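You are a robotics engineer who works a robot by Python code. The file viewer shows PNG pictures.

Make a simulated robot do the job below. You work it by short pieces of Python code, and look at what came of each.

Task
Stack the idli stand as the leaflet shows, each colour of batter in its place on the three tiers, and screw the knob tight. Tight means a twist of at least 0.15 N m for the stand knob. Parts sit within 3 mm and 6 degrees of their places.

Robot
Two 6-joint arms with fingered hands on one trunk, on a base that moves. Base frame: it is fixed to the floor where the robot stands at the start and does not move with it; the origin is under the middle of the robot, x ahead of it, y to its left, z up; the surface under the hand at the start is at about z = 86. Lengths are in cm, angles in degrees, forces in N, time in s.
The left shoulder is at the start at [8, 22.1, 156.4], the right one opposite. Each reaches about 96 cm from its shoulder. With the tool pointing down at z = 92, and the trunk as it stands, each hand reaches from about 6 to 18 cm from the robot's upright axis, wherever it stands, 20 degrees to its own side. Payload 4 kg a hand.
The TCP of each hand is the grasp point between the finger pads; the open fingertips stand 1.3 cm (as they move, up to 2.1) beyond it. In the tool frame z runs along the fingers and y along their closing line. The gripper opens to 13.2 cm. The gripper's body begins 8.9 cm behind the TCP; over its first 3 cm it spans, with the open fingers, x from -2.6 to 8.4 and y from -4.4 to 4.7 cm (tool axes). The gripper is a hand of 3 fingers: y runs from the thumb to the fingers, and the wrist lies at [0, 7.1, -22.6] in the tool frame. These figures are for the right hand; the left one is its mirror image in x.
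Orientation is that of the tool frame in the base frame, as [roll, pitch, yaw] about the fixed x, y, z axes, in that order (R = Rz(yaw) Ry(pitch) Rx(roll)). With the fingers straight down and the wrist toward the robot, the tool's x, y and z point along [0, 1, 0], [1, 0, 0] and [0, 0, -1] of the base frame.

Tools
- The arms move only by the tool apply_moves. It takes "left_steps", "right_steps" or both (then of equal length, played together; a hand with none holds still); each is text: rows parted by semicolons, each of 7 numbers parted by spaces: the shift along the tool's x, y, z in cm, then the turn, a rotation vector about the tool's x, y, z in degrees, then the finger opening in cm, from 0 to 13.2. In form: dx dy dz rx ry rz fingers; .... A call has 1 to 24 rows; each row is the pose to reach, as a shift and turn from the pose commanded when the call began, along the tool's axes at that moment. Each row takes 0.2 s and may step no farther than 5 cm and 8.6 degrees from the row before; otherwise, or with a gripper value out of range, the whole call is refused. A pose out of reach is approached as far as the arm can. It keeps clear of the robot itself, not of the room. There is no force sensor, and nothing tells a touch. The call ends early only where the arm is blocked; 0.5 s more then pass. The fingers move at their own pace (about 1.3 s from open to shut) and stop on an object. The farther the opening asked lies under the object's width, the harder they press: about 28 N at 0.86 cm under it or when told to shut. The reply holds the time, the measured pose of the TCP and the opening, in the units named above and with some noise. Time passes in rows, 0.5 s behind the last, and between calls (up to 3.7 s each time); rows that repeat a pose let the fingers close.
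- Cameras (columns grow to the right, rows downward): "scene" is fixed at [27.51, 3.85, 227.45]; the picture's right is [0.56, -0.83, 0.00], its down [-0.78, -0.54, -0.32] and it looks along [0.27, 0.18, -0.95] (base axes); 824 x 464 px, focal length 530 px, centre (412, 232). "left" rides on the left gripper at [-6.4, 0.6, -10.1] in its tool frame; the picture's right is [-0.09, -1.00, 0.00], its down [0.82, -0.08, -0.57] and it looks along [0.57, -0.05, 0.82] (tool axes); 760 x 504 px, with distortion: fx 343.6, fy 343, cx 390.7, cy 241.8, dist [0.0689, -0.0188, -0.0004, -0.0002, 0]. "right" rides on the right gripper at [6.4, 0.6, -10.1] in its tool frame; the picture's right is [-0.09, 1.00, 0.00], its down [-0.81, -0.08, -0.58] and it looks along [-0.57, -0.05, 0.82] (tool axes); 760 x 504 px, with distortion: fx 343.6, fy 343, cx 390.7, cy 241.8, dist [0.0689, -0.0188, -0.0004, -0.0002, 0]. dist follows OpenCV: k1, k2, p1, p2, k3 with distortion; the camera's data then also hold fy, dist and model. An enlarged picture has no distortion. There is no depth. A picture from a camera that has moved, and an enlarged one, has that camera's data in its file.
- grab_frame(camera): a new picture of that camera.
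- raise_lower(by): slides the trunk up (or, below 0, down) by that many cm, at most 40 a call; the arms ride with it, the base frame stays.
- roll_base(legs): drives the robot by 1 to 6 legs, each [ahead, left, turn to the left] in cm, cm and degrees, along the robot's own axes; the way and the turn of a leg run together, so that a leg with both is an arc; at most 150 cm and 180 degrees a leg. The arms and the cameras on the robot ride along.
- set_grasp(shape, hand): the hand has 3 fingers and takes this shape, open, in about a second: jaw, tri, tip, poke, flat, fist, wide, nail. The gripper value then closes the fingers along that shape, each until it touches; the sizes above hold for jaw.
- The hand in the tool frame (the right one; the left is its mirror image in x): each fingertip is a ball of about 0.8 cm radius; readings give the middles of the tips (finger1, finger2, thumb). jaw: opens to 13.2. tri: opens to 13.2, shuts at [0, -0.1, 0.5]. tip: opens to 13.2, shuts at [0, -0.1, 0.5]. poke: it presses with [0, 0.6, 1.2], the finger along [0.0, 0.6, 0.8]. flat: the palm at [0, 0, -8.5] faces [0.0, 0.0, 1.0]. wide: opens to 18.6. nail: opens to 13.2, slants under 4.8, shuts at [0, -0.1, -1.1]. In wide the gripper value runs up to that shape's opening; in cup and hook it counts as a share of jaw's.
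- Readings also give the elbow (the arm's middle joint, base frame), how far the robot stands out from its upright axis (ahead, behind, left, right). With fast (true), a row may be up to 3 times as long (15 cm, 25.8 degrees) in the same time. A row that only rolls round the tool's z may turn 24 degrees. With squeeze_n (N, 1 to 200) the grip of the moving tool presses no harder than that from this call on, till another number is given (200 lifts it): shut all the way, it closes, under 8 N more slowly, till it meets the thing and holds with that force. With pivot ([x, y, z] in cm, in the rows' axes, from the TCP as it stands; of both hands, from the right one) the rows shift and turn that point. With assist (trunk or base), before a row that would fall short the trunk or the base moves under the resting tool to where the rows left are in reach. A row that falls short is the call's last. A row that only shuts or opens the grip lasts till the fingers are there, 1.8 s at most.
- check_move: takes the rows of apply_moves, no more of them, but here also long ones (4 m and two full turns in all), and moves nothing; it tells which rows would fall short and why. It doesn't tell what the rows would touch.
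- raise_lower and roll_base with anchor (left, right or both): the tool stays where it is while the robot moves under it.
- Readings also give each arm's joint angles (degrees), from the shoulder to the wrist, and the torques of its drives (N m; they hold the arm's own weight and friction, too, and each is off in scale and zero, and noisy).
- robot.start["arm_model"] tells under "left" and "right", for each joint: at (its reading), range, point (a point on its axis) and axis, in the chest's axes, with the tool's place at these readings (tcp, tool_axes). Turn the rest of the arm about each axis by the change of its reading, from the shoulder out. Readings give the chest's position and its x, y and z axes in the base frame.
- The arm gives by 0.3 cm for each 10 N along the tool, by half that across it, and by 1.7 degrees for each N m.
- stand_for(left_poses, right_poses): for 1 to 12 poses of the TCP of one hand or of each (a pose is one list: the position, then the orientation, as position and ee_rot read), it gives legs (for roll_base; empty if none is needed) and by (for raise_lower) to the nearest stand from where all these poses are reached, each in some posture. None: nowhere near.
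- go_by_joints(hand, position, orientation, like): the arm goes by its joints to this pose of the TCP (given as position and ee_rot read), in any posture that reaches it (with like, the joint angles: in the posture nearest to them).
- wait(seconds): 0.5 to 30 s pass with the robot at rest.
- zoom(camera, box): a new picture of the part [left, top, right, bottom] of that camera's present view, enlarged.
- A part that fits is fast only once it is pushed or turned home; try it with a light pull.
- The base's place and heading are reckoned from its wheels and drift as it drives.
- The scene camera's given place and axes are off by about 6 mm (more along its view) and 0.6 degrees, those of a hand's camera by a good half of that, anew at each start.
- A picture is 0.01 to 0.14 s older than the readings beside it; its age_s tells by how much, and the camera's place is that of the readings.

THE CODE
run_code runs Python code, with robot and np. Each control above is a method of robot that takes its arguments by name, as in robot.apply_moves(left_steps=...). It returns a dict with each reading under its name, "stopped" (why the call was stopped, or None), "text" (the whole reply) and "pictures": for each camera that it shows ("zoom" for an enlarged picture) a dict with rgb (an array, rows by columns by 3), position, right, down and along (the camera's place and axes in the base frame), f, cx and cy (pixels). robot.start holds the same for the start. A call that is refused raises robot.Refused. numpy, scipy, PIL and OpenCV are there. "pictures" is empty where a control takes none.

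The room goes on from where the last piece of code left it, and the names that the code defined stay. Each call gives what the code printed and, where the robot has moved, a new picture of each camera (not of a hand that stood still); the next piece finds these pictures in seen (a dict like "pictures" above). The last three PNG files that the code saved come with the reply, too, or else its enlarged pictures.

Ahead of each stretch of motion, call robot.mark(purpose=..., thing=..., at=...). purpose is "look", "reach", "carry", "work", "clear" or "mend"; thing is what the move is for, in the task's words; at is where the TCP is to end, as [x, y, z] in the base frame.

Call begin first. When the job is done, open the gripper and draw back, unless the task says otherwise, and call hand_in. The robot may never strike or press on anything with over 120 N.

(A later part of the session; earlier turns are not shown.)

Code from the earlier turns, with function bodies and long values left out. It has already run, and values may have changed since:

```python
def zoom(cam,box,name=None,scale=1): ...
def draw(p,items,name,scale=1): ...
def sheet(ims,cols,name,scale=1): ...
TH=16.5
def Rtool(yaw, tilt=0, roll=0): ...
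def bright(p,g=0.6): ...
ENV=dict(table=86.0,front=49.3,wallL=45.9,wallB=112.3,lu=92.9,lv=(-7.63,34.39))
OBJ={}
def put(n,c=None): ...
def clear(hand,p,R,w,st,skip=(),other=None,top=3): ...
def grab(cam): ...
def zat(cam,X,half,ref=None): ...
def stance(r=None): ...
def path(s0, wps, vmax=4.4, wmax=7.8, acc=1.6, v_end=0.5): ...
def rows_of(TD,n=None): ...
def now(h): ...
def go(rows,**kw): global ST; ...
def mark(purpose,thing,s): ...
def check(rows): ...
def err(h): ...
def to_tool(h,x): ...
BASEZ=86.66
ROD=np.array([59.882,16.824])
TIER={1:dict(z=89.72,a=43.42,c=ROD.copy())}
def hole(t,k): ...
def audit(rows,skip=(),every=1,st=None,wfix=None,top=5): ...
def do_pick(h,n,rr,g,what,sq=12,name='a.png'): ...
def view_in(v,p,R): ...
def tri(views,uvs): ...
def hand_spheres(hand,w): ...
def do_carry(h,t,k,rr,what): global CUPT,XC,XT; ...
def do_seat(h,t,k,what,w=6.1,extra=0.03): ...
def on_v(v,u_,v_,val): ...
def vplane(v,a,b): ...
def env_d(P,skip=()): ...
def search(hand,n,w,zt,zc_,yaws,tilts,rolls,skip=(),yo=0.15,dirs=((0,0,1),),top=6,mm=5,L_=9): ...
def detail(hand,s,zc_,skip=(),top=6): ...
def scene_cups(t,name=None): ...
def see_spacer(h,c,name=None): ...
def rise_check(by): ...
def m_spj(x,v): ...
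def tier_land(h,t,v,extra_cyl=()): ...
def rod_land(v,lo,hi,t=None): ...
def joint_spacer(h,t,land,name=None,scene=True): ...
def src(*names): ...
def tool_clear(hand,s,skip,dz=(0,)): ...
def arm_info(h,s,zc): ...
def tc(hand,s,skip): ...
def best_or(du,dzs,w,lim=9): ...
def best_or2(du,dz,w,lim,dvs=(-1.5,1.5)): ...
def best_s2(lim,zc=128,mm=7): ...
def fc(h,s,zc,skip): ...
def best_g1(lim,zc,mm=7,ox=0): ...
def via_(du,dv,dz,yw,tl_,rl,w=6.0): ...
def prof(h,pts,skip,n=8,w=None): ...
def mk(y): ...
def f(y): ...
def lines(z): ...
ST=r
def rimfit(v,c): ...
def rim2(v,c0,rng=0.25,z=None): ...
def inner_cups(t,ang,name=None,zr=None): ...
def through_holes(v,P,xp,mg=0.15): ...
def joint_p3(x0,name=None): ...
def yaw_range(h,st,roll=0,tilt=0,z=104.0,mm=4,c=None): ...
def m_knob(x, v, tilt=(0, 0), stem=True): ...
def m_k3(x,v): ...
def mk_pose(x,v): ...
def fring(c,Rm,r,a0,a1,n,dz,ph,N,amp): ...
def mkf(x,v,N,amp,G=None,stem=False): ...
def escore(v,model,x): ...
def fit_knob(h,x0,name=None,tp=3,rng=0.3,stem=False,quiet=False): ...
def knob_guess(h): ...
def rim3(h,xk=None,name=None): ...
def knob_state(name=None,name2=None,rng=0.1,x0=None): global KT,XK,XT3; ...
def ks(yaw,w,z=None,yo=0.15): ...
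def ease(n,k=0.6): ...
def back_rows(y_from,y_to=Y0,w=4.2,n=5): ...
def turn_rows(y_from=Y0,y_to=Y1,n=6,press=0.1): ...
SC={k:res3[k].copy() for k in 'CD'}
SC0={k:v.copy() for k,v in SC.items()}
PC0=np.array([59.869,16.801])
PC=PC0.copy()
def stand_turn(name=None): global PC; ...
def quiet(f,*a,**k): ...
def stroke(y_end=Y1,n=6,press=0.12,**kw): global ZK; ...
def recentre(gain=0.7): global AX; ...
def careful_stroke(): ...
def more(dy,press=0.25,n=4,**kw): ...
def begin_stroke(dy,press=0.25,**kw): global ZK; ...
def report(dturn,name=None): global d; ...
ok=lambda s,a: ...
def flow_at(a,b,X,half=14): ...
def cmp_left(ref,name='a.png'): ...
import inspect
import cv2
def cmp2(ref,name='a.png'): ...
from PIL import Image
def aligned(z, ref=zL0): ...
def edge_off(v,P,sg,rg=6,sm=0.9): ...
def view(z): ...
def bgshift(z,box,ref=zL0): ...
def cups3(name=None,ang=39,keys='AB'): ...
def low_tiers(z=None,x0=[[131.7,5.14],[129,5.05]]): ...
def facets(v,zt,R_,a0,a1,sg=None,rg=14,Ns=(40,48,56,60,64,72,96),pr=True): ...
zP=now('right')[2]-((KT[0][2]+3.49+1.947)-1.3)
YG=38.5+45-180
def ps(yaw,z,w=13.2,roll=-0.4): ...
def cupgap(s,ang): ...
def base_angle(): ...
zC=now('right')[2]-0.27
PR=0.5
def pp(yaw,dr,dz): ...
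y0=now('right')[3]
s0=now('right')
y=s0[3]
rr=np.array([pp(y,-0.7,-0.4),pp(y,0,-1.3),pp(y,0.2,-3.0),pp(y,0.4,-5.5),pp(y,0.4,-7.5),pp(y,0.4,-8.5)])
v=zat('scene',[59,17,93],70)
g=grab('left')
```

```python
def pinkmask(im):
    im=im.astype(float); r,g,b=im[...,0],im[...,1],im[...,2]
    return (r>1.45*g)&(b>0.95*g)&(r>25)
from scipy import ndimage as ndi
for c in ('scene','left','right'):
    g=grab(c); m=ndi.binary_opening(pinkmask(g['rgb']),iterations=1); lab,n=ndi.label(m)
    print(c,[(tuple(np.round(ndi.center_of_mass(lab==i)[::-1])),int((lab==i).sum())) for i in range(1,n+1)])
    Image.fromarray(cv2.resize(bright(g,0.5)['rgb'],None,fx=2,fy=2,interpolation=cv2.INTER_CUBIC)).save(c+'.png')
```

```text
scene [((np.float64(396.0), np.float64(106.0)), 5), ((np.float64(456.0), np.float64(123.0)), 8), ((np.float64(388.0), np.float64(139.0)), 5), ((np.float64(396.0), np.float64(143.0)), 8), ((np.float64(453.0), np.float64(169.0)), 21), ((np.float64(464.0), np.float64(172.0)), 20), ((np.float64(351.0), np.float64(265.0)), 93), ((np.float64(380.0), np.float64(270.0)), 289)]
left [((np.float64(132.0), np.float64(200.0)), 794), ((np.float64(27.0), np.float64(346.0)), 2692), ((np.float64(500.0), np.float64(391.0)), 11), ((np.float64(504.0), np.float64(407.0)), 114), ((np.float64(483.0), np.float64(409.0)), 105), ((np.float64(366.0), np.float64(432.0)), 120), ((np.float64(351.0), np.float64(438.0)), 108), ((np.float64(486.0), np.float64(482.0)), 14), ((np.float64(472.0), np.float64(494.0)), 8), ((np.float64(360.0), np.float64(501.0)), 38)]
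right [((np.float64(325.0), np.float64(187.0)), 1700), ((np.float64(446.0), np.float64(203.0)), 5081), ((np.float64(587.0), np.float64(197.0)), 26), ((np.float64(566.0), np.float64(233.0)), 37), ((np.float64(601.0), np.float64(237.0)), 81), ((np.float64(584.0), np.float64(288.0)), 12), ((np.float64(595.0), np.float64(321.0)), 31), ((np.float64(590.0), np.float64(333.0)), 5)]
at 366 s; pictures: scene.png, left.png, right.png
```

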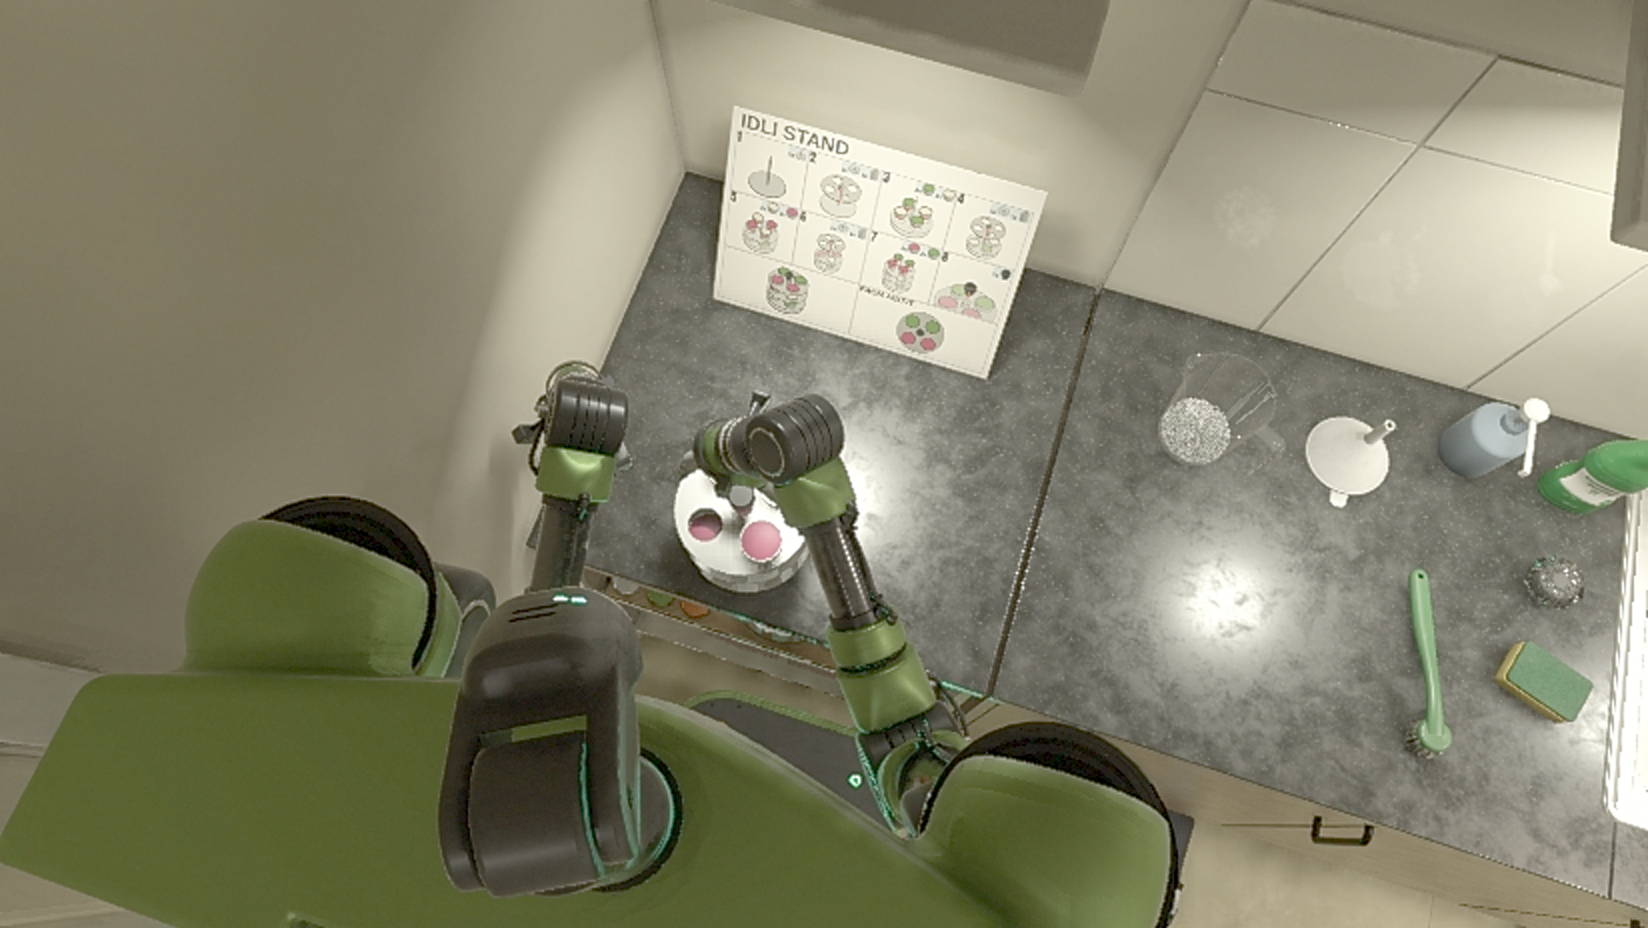

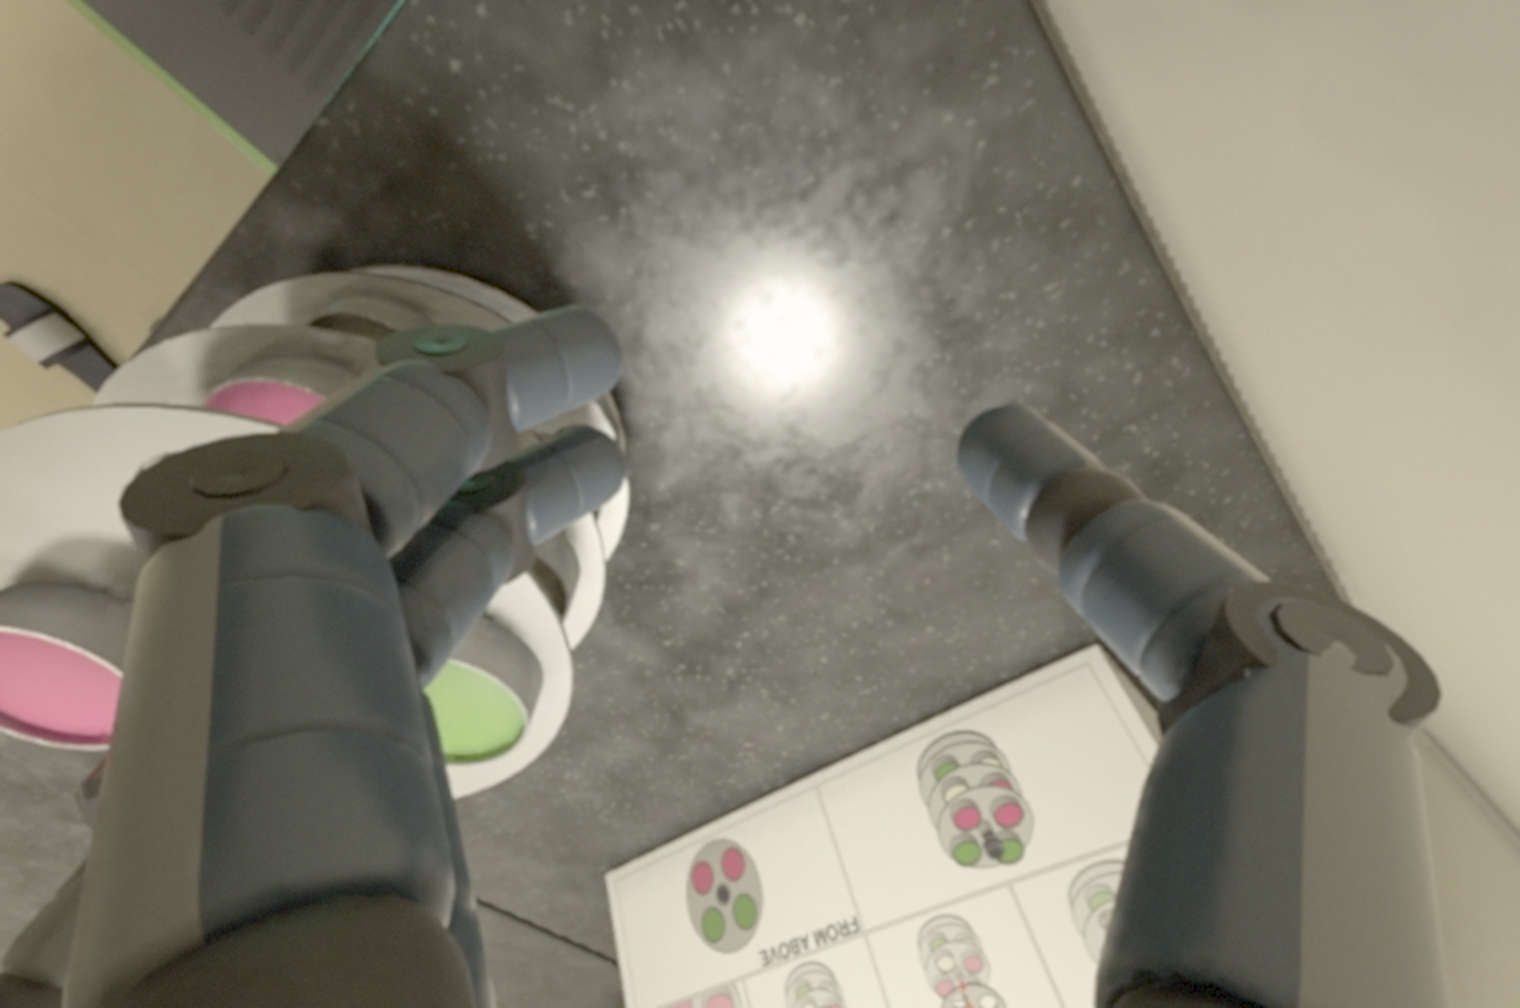

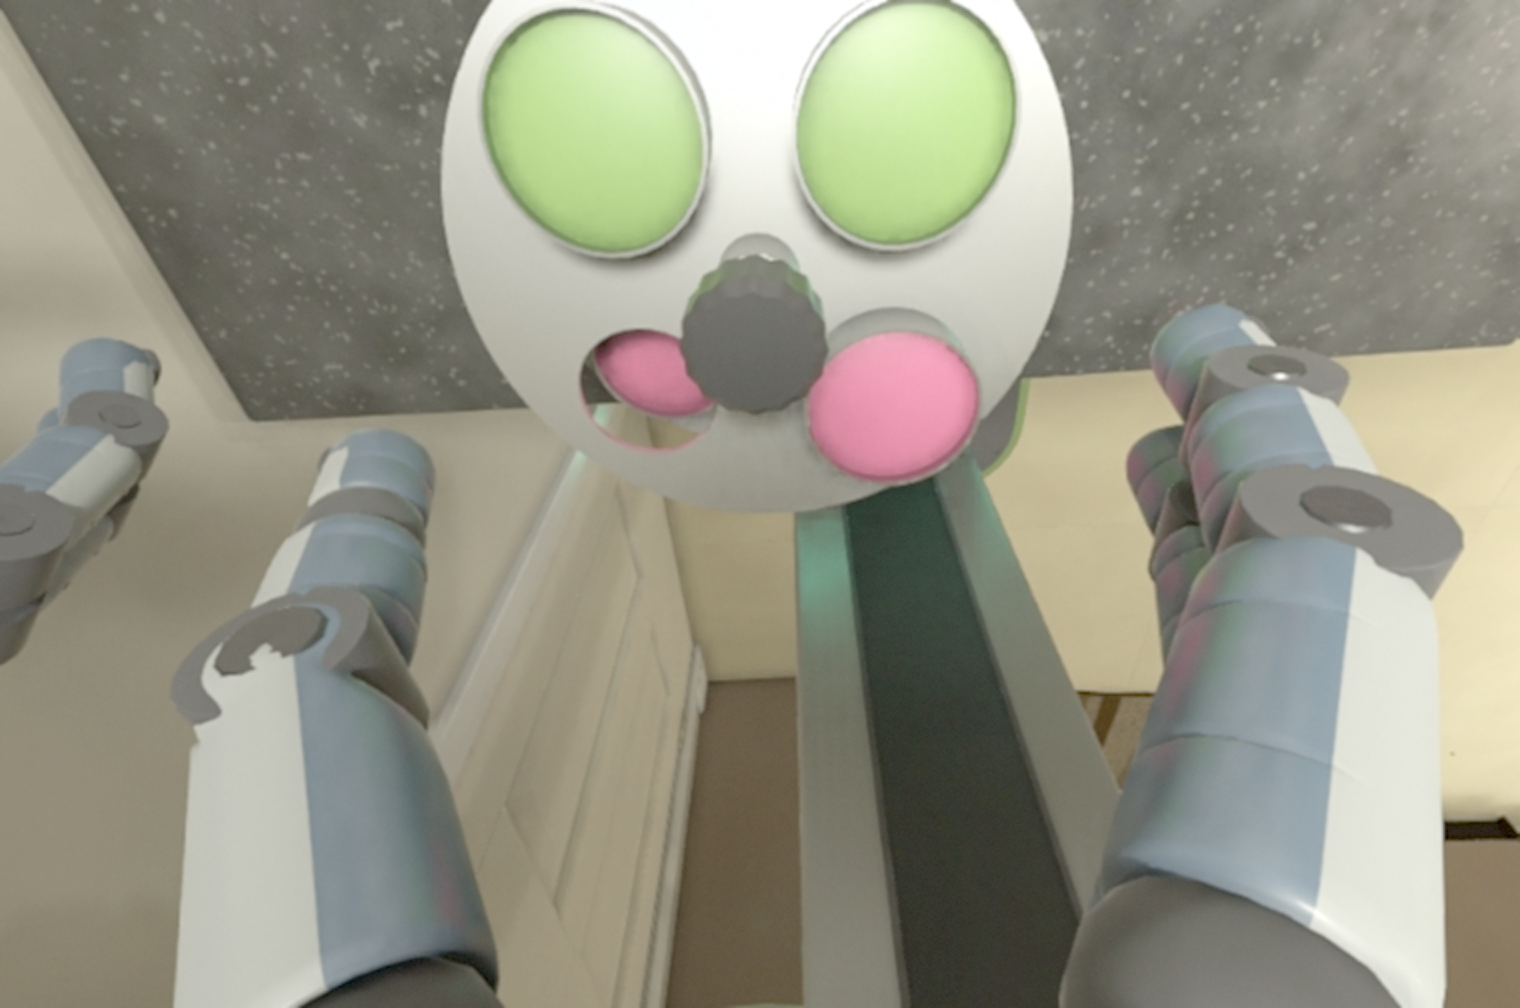

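```python
print({k:ST[k] for k in ('robot x, y, heading','stands out','chest position','trunk travel left (down, up)')})
a=zoom('scene',[190,240,500,415]); b=zoom('right',[250,180,500,346]); c=zoom('left',[0,0,330,219]); e=zoom('right',[480,150,760,420])
sheet([cv2.resize(bright(x,0.5)['rgb'],(900,560)) for x in (a,b,c,e)],2,'a.png')
```

```text
{'robot x, y, heading': [18.41, 11.83, 16.8], 'stands out': [47.7, 29.0, 36.5, 32.1], 'chest position': [18.45, 11.88, 155.77], 'trunk travel left (down, up)': [-81.3, 2.7]}
at 366 s; pictures: a.png
```

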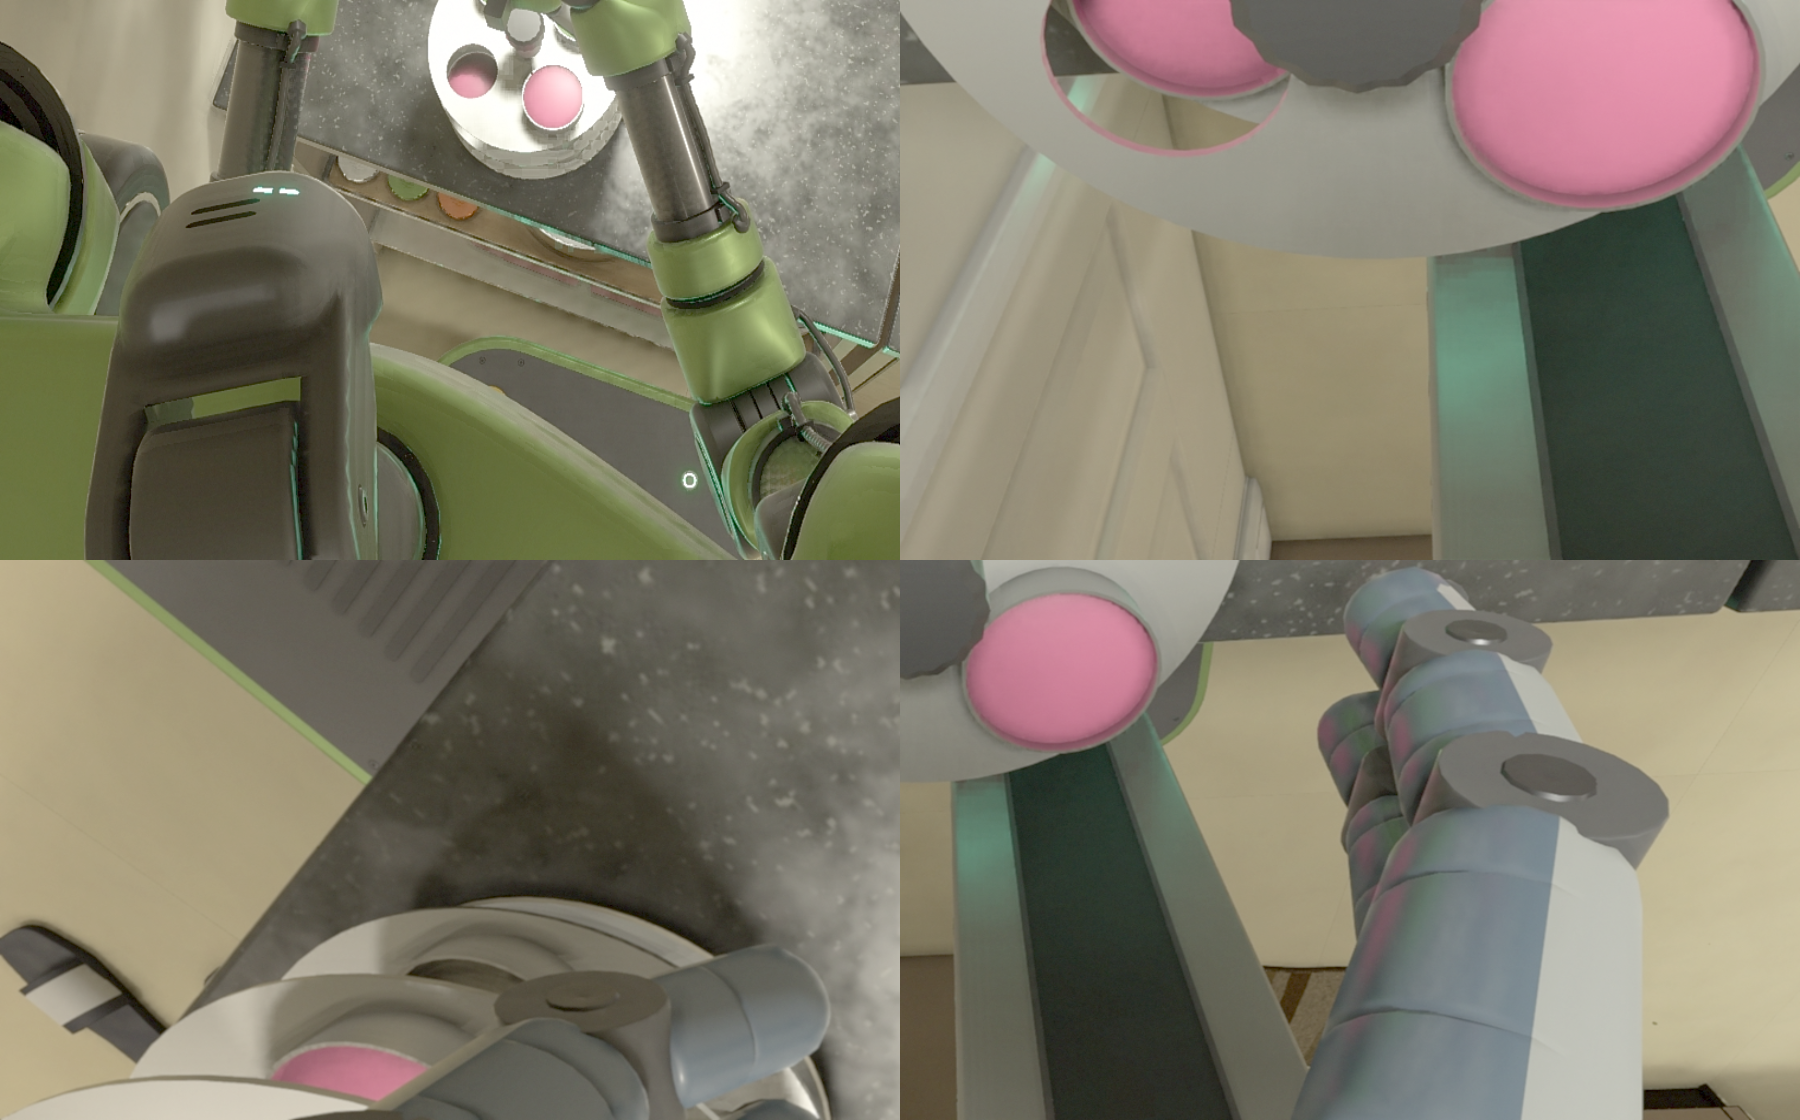

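```python
x0=np.r_[59.94,17.15,105.05,0,0,0]; d=knob_state(None,None,0.4,x0=x0); print('plate in tool',to_tool('right',np.r_[XT3[:5],0]))
cups3('a.png',44,'ABC')
stand_turn('b.png')
ROD_OLD=ROD.copy() if hasattr(ROD,'copy') else ROD
z9=zat('left',[57,21,94],75); zb3=zat('left',[56.5,24.5,87.5],42)
sheet([bright(z9,0.55)['rgb'],bright(zb3,0.55)['rgb']],2,'c.png'); print(ENV, TH)
```

```text
knob [ 59.927  17.458 105.032  -0.176  -0.131  18.212] rms 0.28 331 in tool (array([ 0.265, -0.562,  3.848]), array([-0.002, -0.003, -1.   ])) phase in tool 17.1 sd [0.   0.   0.01 0.14 0.11 0.14]
plate [ 59.436  16.813 100.094   4.265  -7.821] shift [-0.434  0.012  0.414] sd [0.032 0.028 0.035] 334
bottom - stud axis [0.488 0.614] over plate 1.449 | torques [-1.28, 13.41, -0.43, 8.92, 0.41, 0.25, 0.28] q [-39.7, 6.2, 0.0, 111.5, 30.0, -89.9, 136.4]
plate in tool (array([-0.239,  0.073,  8.786]), array([-0.137,  0.072, -0.988]))
A 1 [41.69  5.89  2.45] 0.8 142
A -1 [42.72  5.86  2.65] 1.13 137
B 1 [47.19  5.37  2.77] 0.72 43
B -1 [54.05  5.22  2.48] 0.25 141
C 1 [44.02  4.49  2.39] 0.8 98
C -1 [48.07  5.22  2.92] 0.46 52
stand turned {'D': (1.87, 0.85, 36), 'C': (-1.33, 0.13, 122)} centre moved [0.077 0.57 ]
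{'table': 86.25, 'front': 49.0, 'wallL': 46.4, 'wallB': 112.3, 'lu': 91.9, 'lv': (-7.45, 34.52)} 16.5
at 366 s; pictures: a.png, b.png, c.png
```

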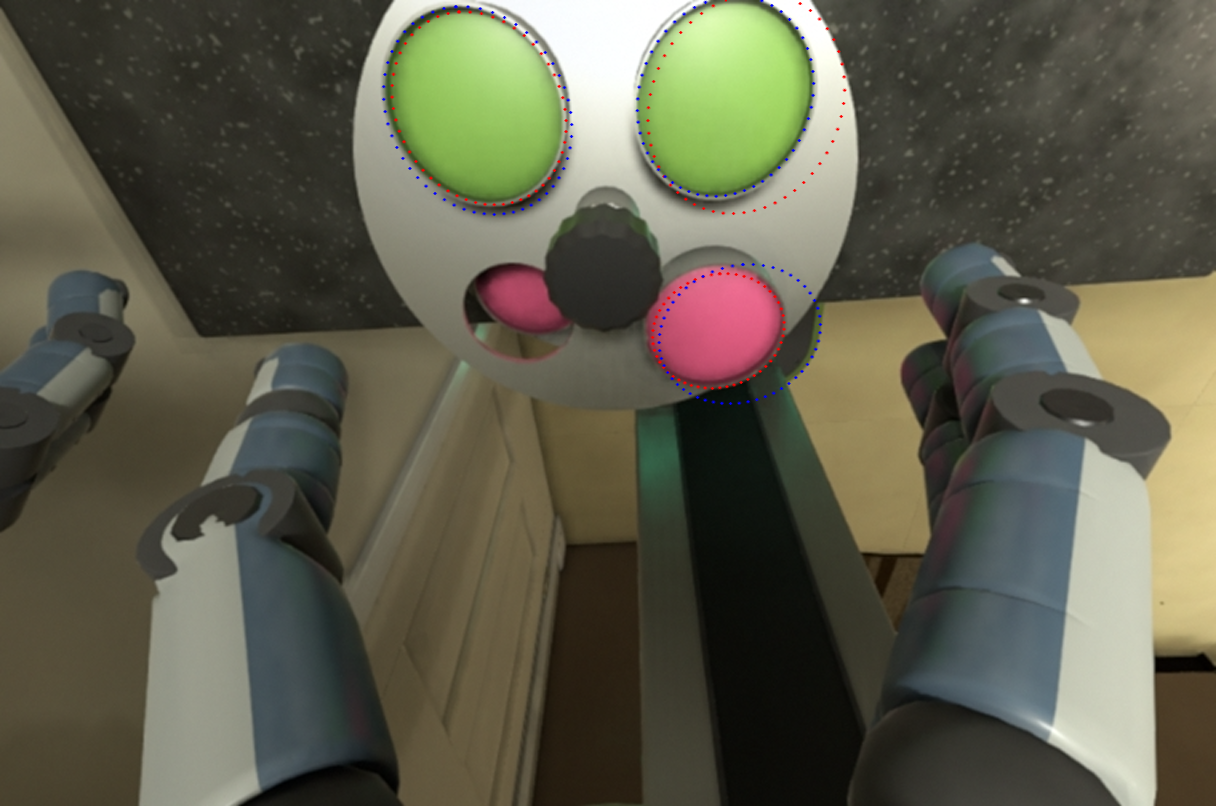

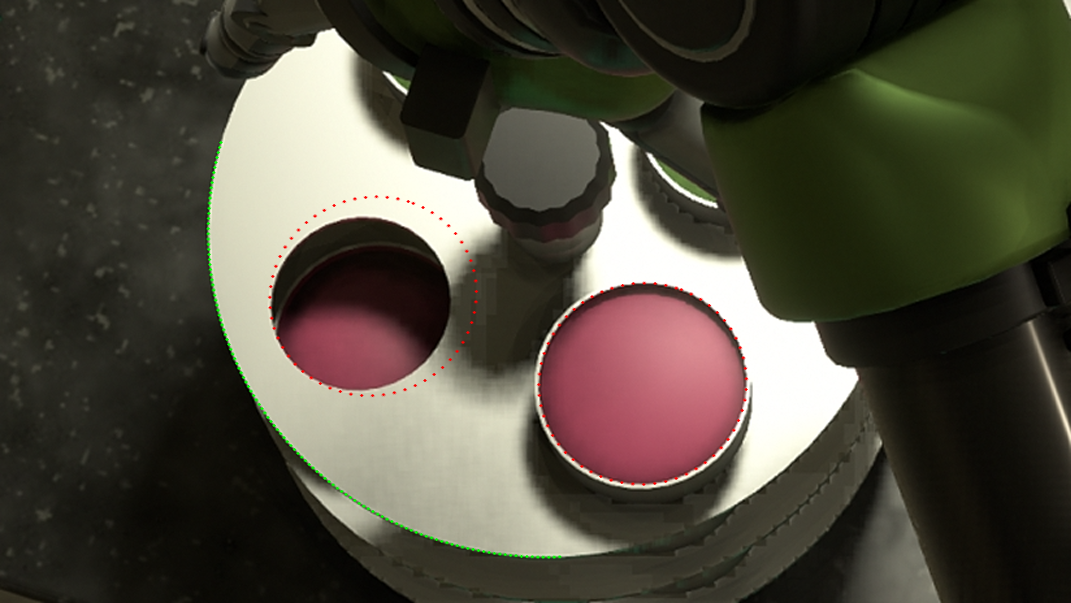

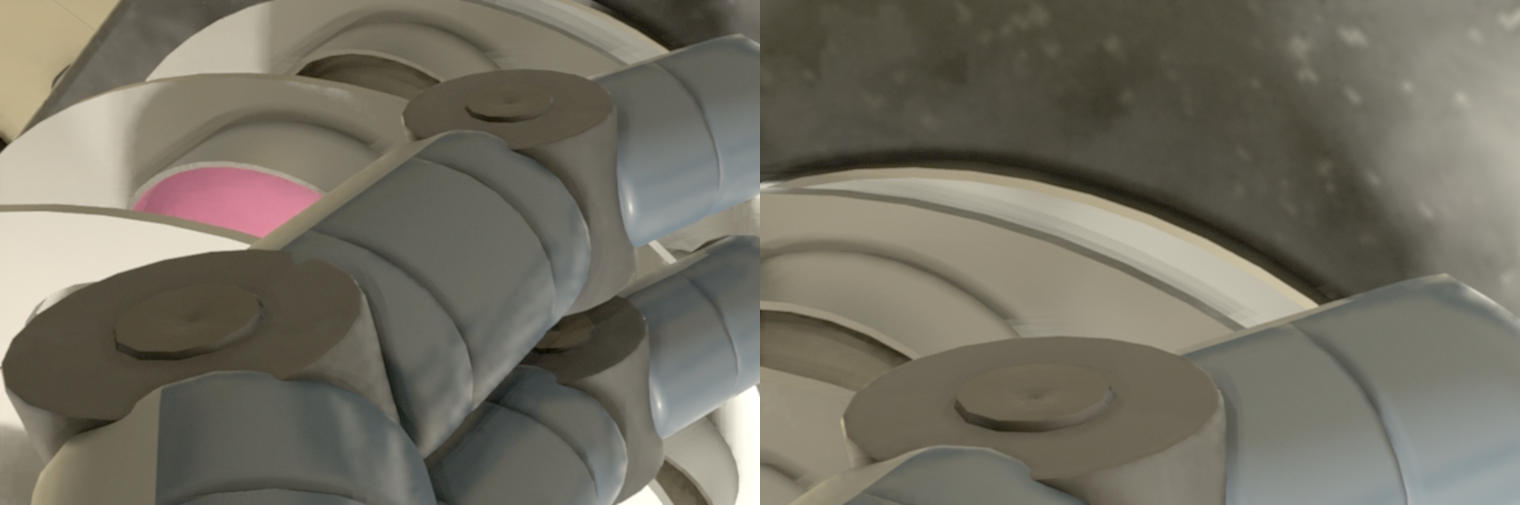

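```python
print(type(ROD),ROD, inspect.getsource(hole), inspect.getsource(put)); print({k:v for k,v in OBJ.items() if k in ('rod','base','c3A','c3D','p3','plate3','knob')}, list(OBJ))
SH=PC-PC0; print(SH)
ROD=np.array(ROD_OLD)+SH
for t in TIER: TIER[t]['c']=ROD.copy(); TIER[t]['x'][:2]=TIER[t]['x'][:2]+SH
d=knob_state(None,'a.png',0.2,x0=np.r_[XK[:5],0]); cups3(None,44,'ABC')
for k in range(2):
    z=zat('left',[56.5,25,87.5],42); facets(z,BASEZ,7.888,102,138,1,rg=10,Ns=(64,)); facets(z,89.72,8.69,105,134,-1,rg=10,Ns=(64,))
z=zat('left',[54.5,23.5,95],42); its=[]
for zt,a0,a1 in ((94.7,122,146),):
    for sg in (1,-1): q,o=facets(z,zt,8.69,a0,a1,sg,rg=10,Ns=(64,)); its.append((q[::4],(255,0,0) if sg>0 else (0,0,255)))
draw(bright(z,0.55),its,'b.png',1.5); z10=low_tiers(None,[[134,5.14],[134,5.05]])
```

```text
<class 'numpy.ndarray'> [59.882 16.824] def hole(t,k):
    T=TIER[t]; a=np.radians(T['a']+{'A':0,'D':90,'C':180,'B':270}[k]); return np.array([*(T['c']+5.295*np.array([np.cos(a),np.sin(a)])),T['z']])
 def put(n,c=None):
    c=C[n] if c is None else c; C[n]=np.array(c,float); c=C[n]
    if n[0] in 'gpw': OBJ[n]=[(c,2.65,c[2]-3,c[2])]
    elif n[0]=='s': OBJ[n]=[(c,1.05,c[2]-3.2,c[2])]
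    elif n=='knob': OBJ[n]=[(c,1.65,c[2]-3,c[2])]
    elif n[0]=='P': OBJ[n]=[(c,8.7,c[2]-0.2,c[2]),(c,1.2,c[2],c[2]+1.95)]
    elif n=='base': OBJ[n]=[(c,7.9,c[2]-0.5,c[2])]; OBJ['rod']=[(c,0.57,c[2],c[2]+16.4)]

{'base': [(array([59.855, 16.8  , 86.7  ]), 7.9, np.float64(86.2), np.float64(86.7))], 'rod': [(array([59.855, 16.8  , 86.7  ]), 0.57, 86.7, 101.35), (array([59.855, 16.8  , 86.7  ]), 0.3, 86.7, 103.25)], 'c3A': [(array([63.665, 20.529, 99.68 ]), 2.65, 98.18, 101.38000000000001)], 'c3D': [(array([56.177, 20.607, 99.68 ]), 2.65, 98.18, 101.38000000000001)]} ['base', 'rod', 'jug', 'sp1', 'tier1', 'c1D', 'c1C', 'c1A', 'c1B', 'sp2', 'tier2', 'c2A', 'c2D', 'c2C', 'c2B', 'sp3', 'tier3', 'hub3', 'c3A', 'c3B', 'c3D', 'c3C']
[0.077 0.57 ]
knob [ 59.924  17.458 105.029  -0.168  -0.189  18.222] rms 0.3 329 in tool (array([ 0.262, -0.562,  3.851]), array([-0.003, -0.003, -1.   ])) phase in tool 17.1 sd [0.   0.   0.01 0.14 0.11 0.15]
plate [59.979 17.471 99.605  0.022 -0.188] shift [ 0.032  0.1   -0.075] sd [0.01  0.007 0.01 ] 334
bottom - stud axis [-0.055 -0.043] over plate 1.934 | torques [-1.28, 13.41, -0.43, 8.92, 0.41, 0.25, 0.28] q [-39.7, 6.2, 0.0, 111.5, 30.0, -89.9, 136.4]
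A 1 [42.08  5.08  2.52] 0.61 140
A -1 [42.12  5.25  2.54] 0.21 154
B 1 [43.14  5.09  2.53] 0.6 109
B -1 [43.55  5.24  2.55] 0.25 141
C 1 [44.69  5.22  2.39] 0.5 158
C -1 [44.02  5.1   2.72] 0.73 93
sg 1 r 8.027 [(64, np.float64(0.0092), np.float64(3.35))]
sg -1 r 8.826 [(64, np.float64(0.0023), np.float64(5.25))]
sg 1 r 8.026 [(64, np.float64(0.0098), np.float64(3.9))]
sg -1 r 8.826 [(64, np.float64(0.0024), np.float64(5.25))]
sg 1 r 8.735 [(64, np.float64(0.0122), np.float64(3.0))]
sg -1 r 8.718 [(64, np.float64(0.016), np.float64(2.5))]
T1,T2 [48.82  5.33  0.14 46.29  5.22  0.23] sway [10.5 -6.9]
at 366 s; pictures: a.png, b.png
```

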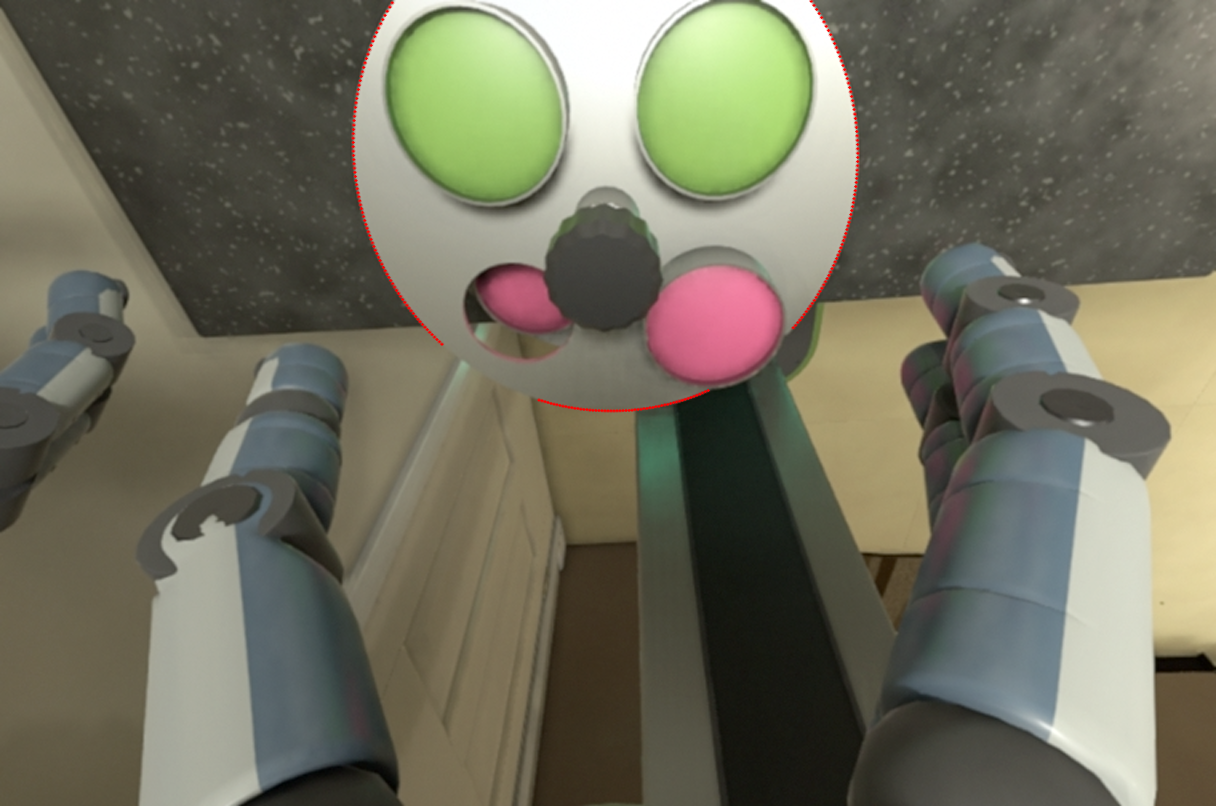

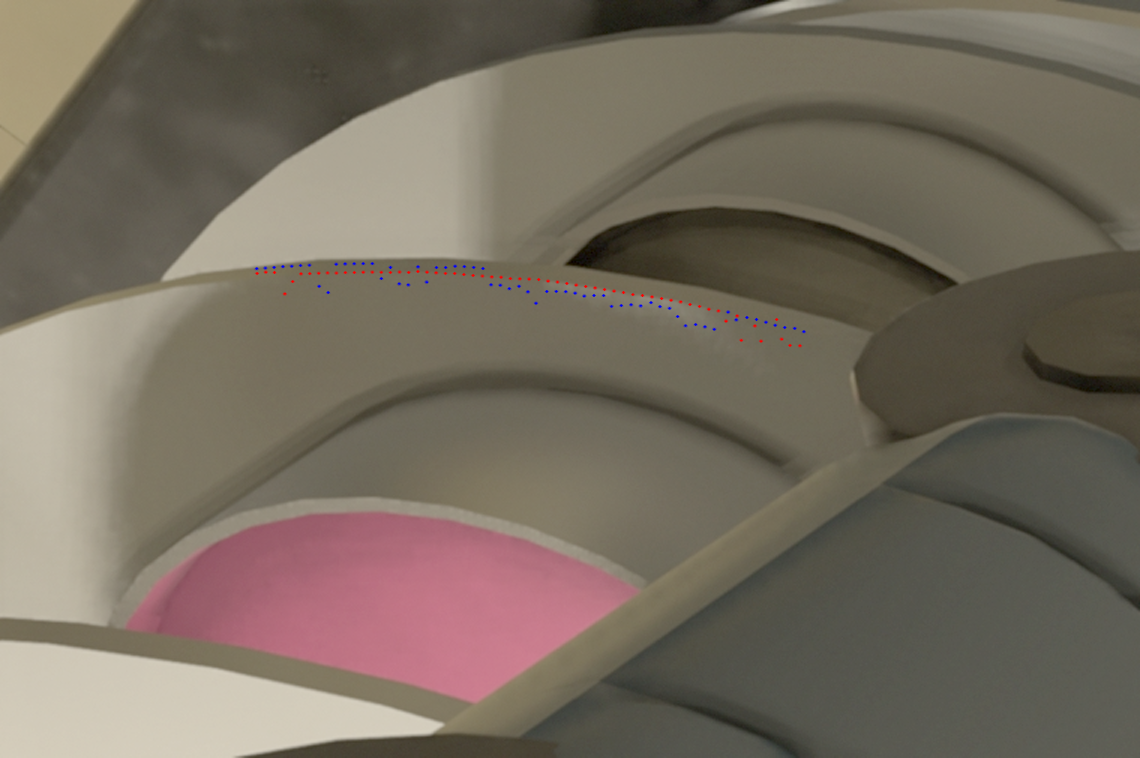

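```python
for k in range(2):
    z=zat('left',[56.5,25,87.5],42); its=[]
    q,o=facets(z,BASEZ,8.08,102,138,1,rg=8,Ns=(64,)); its.append((q[::4],(255,0,0)))
    q,o=facets(z,89.72,8.83,105,134,-1,rg=8,Ns=(64,)); its.append((q[::4],(255,0,0)))
draw(bright(z,0.55),its,'a.png',1.5); print(z['position'])
z=zat('left',[53,22.5,95],60); its=[]
q,o=facets(z,89.72,8.83,150,176,1,rg=10,Ns=(64,)); its.append((q[::4],(255,0,0)))
q,o=facets(z,94.7,8.83,154,172,1,rg=10,Ns=(64,)); its.append((q[::4],(255,0,0)))
q,o=facets(z,99.68,8.72,122,142,1,rg=10,Ns=(64,)); its.append((q[::4],(255,0,0)))
draw(bright(z,0.55),its,'b.png',1.5);
```

```text
sg 1 r 8.06 [(64, np.float64(0.0006), np.float64(4.5))]
sg -1 r 8.833 [(64, np.float64(0.0009), np.float64(0.0))]
sg 1 r 8.06 [(64, np.float64(0.0006), np.float64(4.5))]
sg -1 r 8.833 [(64, np.float64(0.0009), np.float64(0.0))]
[ 56.771  40.284 114.756]
sg 1 r 8.712 [(64, np.float64(0.0007), np.float64(0.45))]
sg 1 r 8.722 [(64, np.float64(0.0012), np.float64(3.2))]
sg 1 r 8.726 [(64, np.float64(0.0003), np.float64(3.1))]
at 366 s; pictures: a.png, b.png
```

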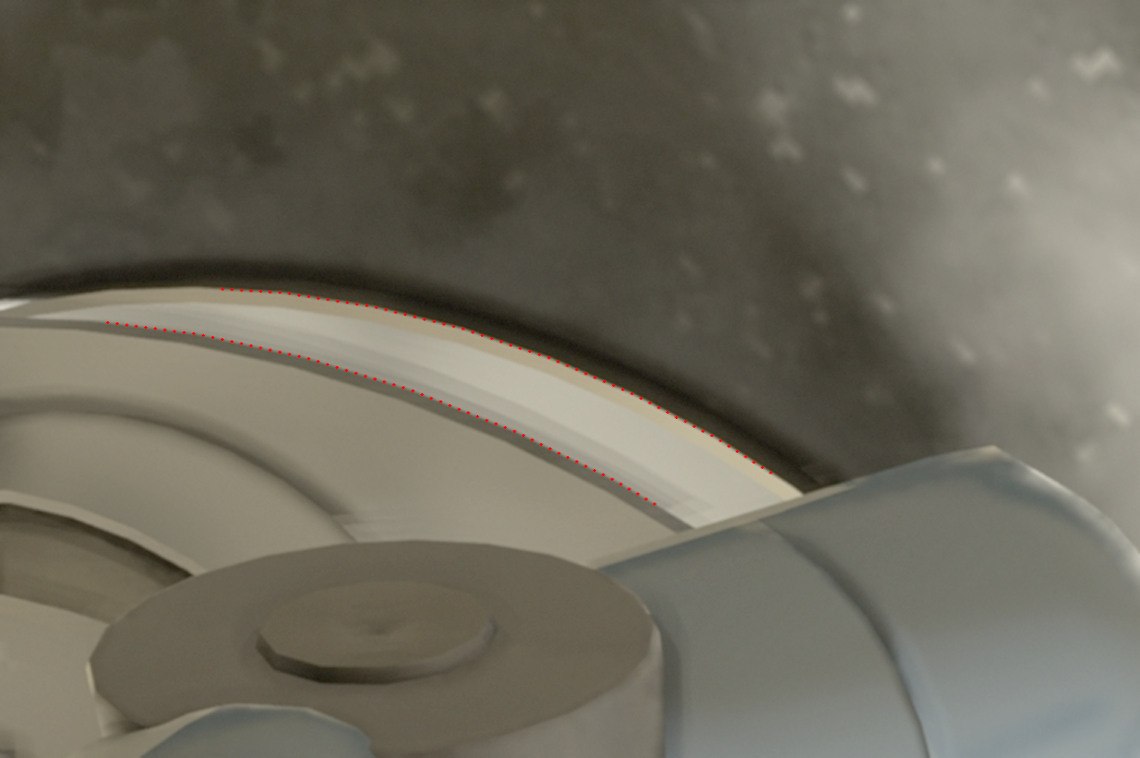

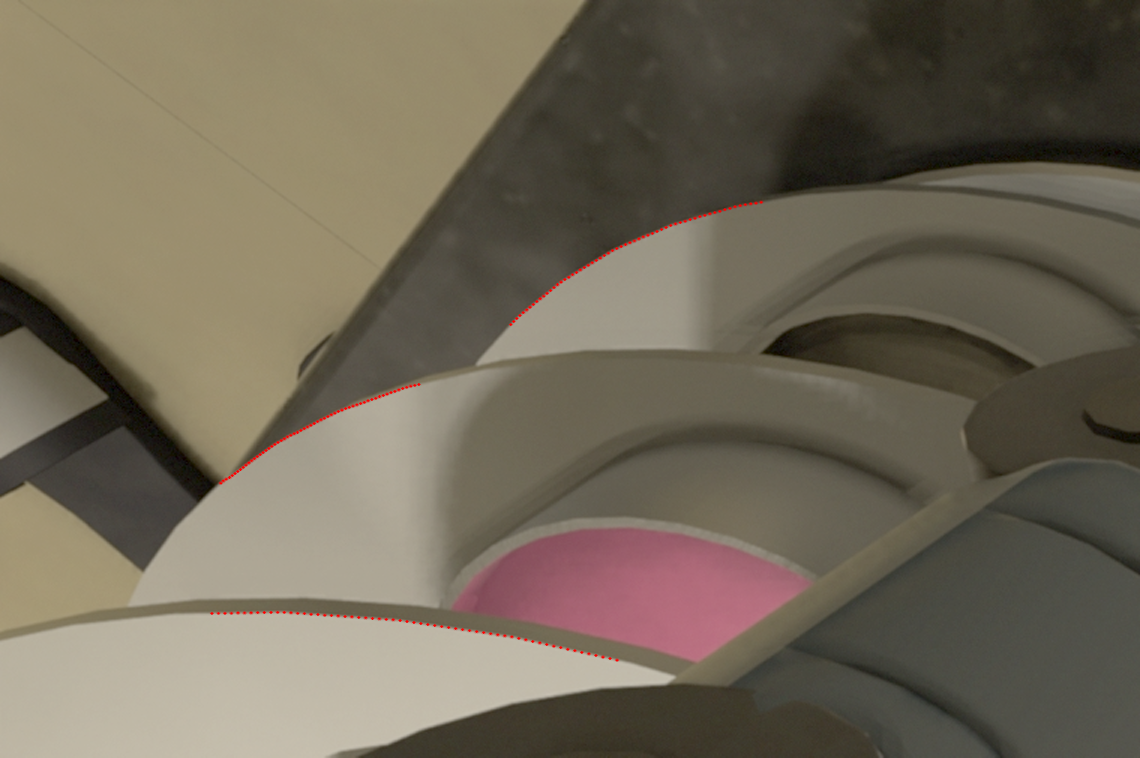

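```python
print(stance(), now('left'), now('right'), ST['left_joint angles'])
print(robot.start['arm_model']['left'])
```

```text
(np.float64(21.01177284677084), np.float64(6.114114967491508), 0.3000000000000007, 155.77) [  62.    36.5  104.  -135.     0.     0.     6. ] [ 60.294  17.279 109.021 -89.      0.      0.     13.2  ] [5.8, -14.1, 0.0, 124.6, -24.4, -78.3, -143.1]
{'at': [0.0, 36.67, 0.0, 56.64, -0.01, -104.52, -0.04], 'range': [[-107.0, 107.0], [-66.0, 124.0], [0.0, 0.0], [2.0, 147.0], [-164.0, 164.0], [-115.0, 115.0], [-172.0, 172.0]], 'point': [[7.41, 21.96, 10.42], [7.45, 21.97, 0.06], [14.2, 21.97, -8.94], [32.98, 21.99, -27.66], [44.14, 21.99, -30.78], [67.35, 21.99, -29.36], [66.02, 21.99, -36.23]], 'axis': [[-0.0035, -0.0007, 1.0], [0.0, -1.0, -0.0007], [0.0, 0.0, 0.0], [0.0, -1.0, -0.0007], [-0.9981, 0.0001, -0.0613], [0.0, -1.0, -0.0009], [0.191, -0.0009, 0.9816]], 'slides': [False, False, False, False, False, False, False], 'tcp': [72.1, 22.0, -52.52], 'tool_axes': [[0.0007, 1.0, 0.0008], [0.8747, -0.001, 0.4847], [0.4847, 0.0003, -0.8747]]}
at 366 s; pictures: none, as the robot has not moved
```

```python
for n in list(OBJ):
    if n=='jug': continue
    OBJ[n]=[(np.array(c[0])+np.r_[SH,0],)+tuple(c[1:]) for c in OBJ[n]]
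OBJ.pop('c3D'); OBJ['knob']=[(np.r_[ROD,105.1],1.72,101.6,105.15)]
st=stance(); q0=np.array(ST['left_joint angles']); res=[]
for u in (36,39,42):
  for v_ in (30,34,37):
    for z_ in (100,104,110):
      for yaw in (-165,-150,-135,-120,-90):
        for tilt in (0,-15,-30):
          for roll in (-15,0,15):
            R=Rtool(yaw,tilt,roll); p=np.array([u,v_,z_]); o,Lc=clear('left',p,R,6,st)
            cam=p+R@[-6.4,0.6,-10.1]; al=R@[0.57,-0.05,0.82]; dn=R@[0.82,-0.08,-0.57]; rt=R@[-0.09,-1,0]
            G=np.array([[a,b,0] for a in range(-10,56,5) for b in (28,33,38,43)])-cam
            x=G@rt/(G@al); y=G@dn/(G@al)
            vis=(G@al>0)&(np.abs(x)<1.0)&(y>-0.68)&((y<-0.25)|((np.abs(x)<0.25)&(y<0.6)))
            if o['margin']>6 and Lc[0][0]>2.5: res.append((round(vis.mean(),2),round(float(np.abs(o['q']-q0).max())),(u,v_,z_,yaw,tilt,roll),round(o['margin']),Lc[0],cam.round()))
res.sort(key=lambda r:-r[0]+r[1]/150)
for r_ in res[:14]: print(r_)
```

```text
(np.float64(1.0), 23, (39, 37, 100, -120, -30, 0), 15, (4.76, 'wallL', 'finger'), array([ 38.,  37., 112.]))
(np.float64(1.0), 24, (42, 37, 100, -120, -30, 0), 15, (4.76, 'wallL', 'finger'), array([ 41.,  37., 112.]))
(np.float64(0.96), 19, (42, 37, 100, -135, -30, -15), 18, (4.74, 'wallL', 'finger'), array([ 43.,  39., 112.]))
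(np.float64(0.95), 18, (42, 37, 100, -150, -30, -15), 20, (5.77, 'wallL', 'cam'), array([ 43.,  39., 112.]))
(np.float64(0.95), 18, (42, 37, 104, -150, -30, -15), 14, (5.77, 'wallL', 'cam'), array([ 43.,  39., 116.]))
(np.float64(1.0), 26, (36, 37, 100, -120, -30, 0), 15, (4.76, 'wallL', 'finger'), array([ 35.,  37., 112.]))
(np.float64(1.0), 26, (36, 37, 104, -120, -30, 0), 11, (4.76, 'wallL', 'finger'), array([ 35.,  37., 116.]))
(np.float64(0.98), 23, (39, 37, 100, -120, -30, -15), 14, (3.46, 'wallL', 'finger'), array([ 40.,  39., 112.]))
(np.float64(1.0), 26, (39, 37, 104, -120, -30, 0), 11, (4.76, 'wallL', 'finger'), array([ 38.,  37., 116.]))
(np.float64(1.0), 26, (42, 37, 104, -120, -30, 0), 10, (4.76, 'wallL', 'finger'), array([ 41.,  37., 116.]))
(np.float64(0.95), 19, (39, 37, 100, -135, -30, -15), 20, (4.74, 'wallL', 'finger'), array([ 40.,  39., 112.]))
(np.float64(0.96), 21, (36, 37, 100, -120, -30, -15), 16, (3.46, 'wallL', 'finger'), array([ 37.,  39., 112.]))
(np.float64(0.98), 24, (42, 37, 100, -135, -30, 0), 21, (5.75, 'wallL', 'tip'), array([ 41.,  37., 112.]))
(np.float64(0.98), 24, (42, 37, 104, -135, -30, -15), 13, (4.74, 'wallL', 'finger'), array([ 43.,  39., 116.]))
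at 366 s; pictures: none, as the robot has not moved
```

```python
sL=np.array([40,35.5,102,-130,-28,0,9.0])
rl=rows_of(path(now('left'),[(sL,3.5,0)])); audit({'left':rl}); check({'left':rl})
mark('look','pink batter cup',sL); r=go({'left':rl})
g=grab('left'); Image.fromarray(cv2.resize(bright(g,0.55)['rgb'],None,fx=2,fy=2,interpolation=cv2.INTER_CUBIC)).save('a.png')
```

```text
left 8 rows; joint margin (15.5, 5, array([ -13.,  -33.,    0.,  132.,  -45.,  -93., -132.])) max step 5.0 
    [(3.91, 'wallL', 'cam', 0), (4.79, 'otherarm', 'wrist', 2), (6.92, 'tier3', 'tip', 0), (9.53, 'c3A', 'tip', 0), (10.12, 'tier2', 'tip', 1)]
every row is in reach
left fingertips at the last pose, as now bent (base frame): [[25.4, 42.3, 102.2], [27.3, 41.5, 101.0], [29.5, 48.9, 101.7]]
left t 368.8 at [ 39.72   35.747 102.157] [-130.153  -27.95    -0.156] err [-0.28   0.247  0.157] [-0.138  0.05  -0.079] grip 8.95 [[-1.27, 5.32, 0.53], [1.2, 5.28, 0.43], [0.02, -5.45, 0.37]] chest 155.79
at 369 s; pictures: scene, left, a.png
```

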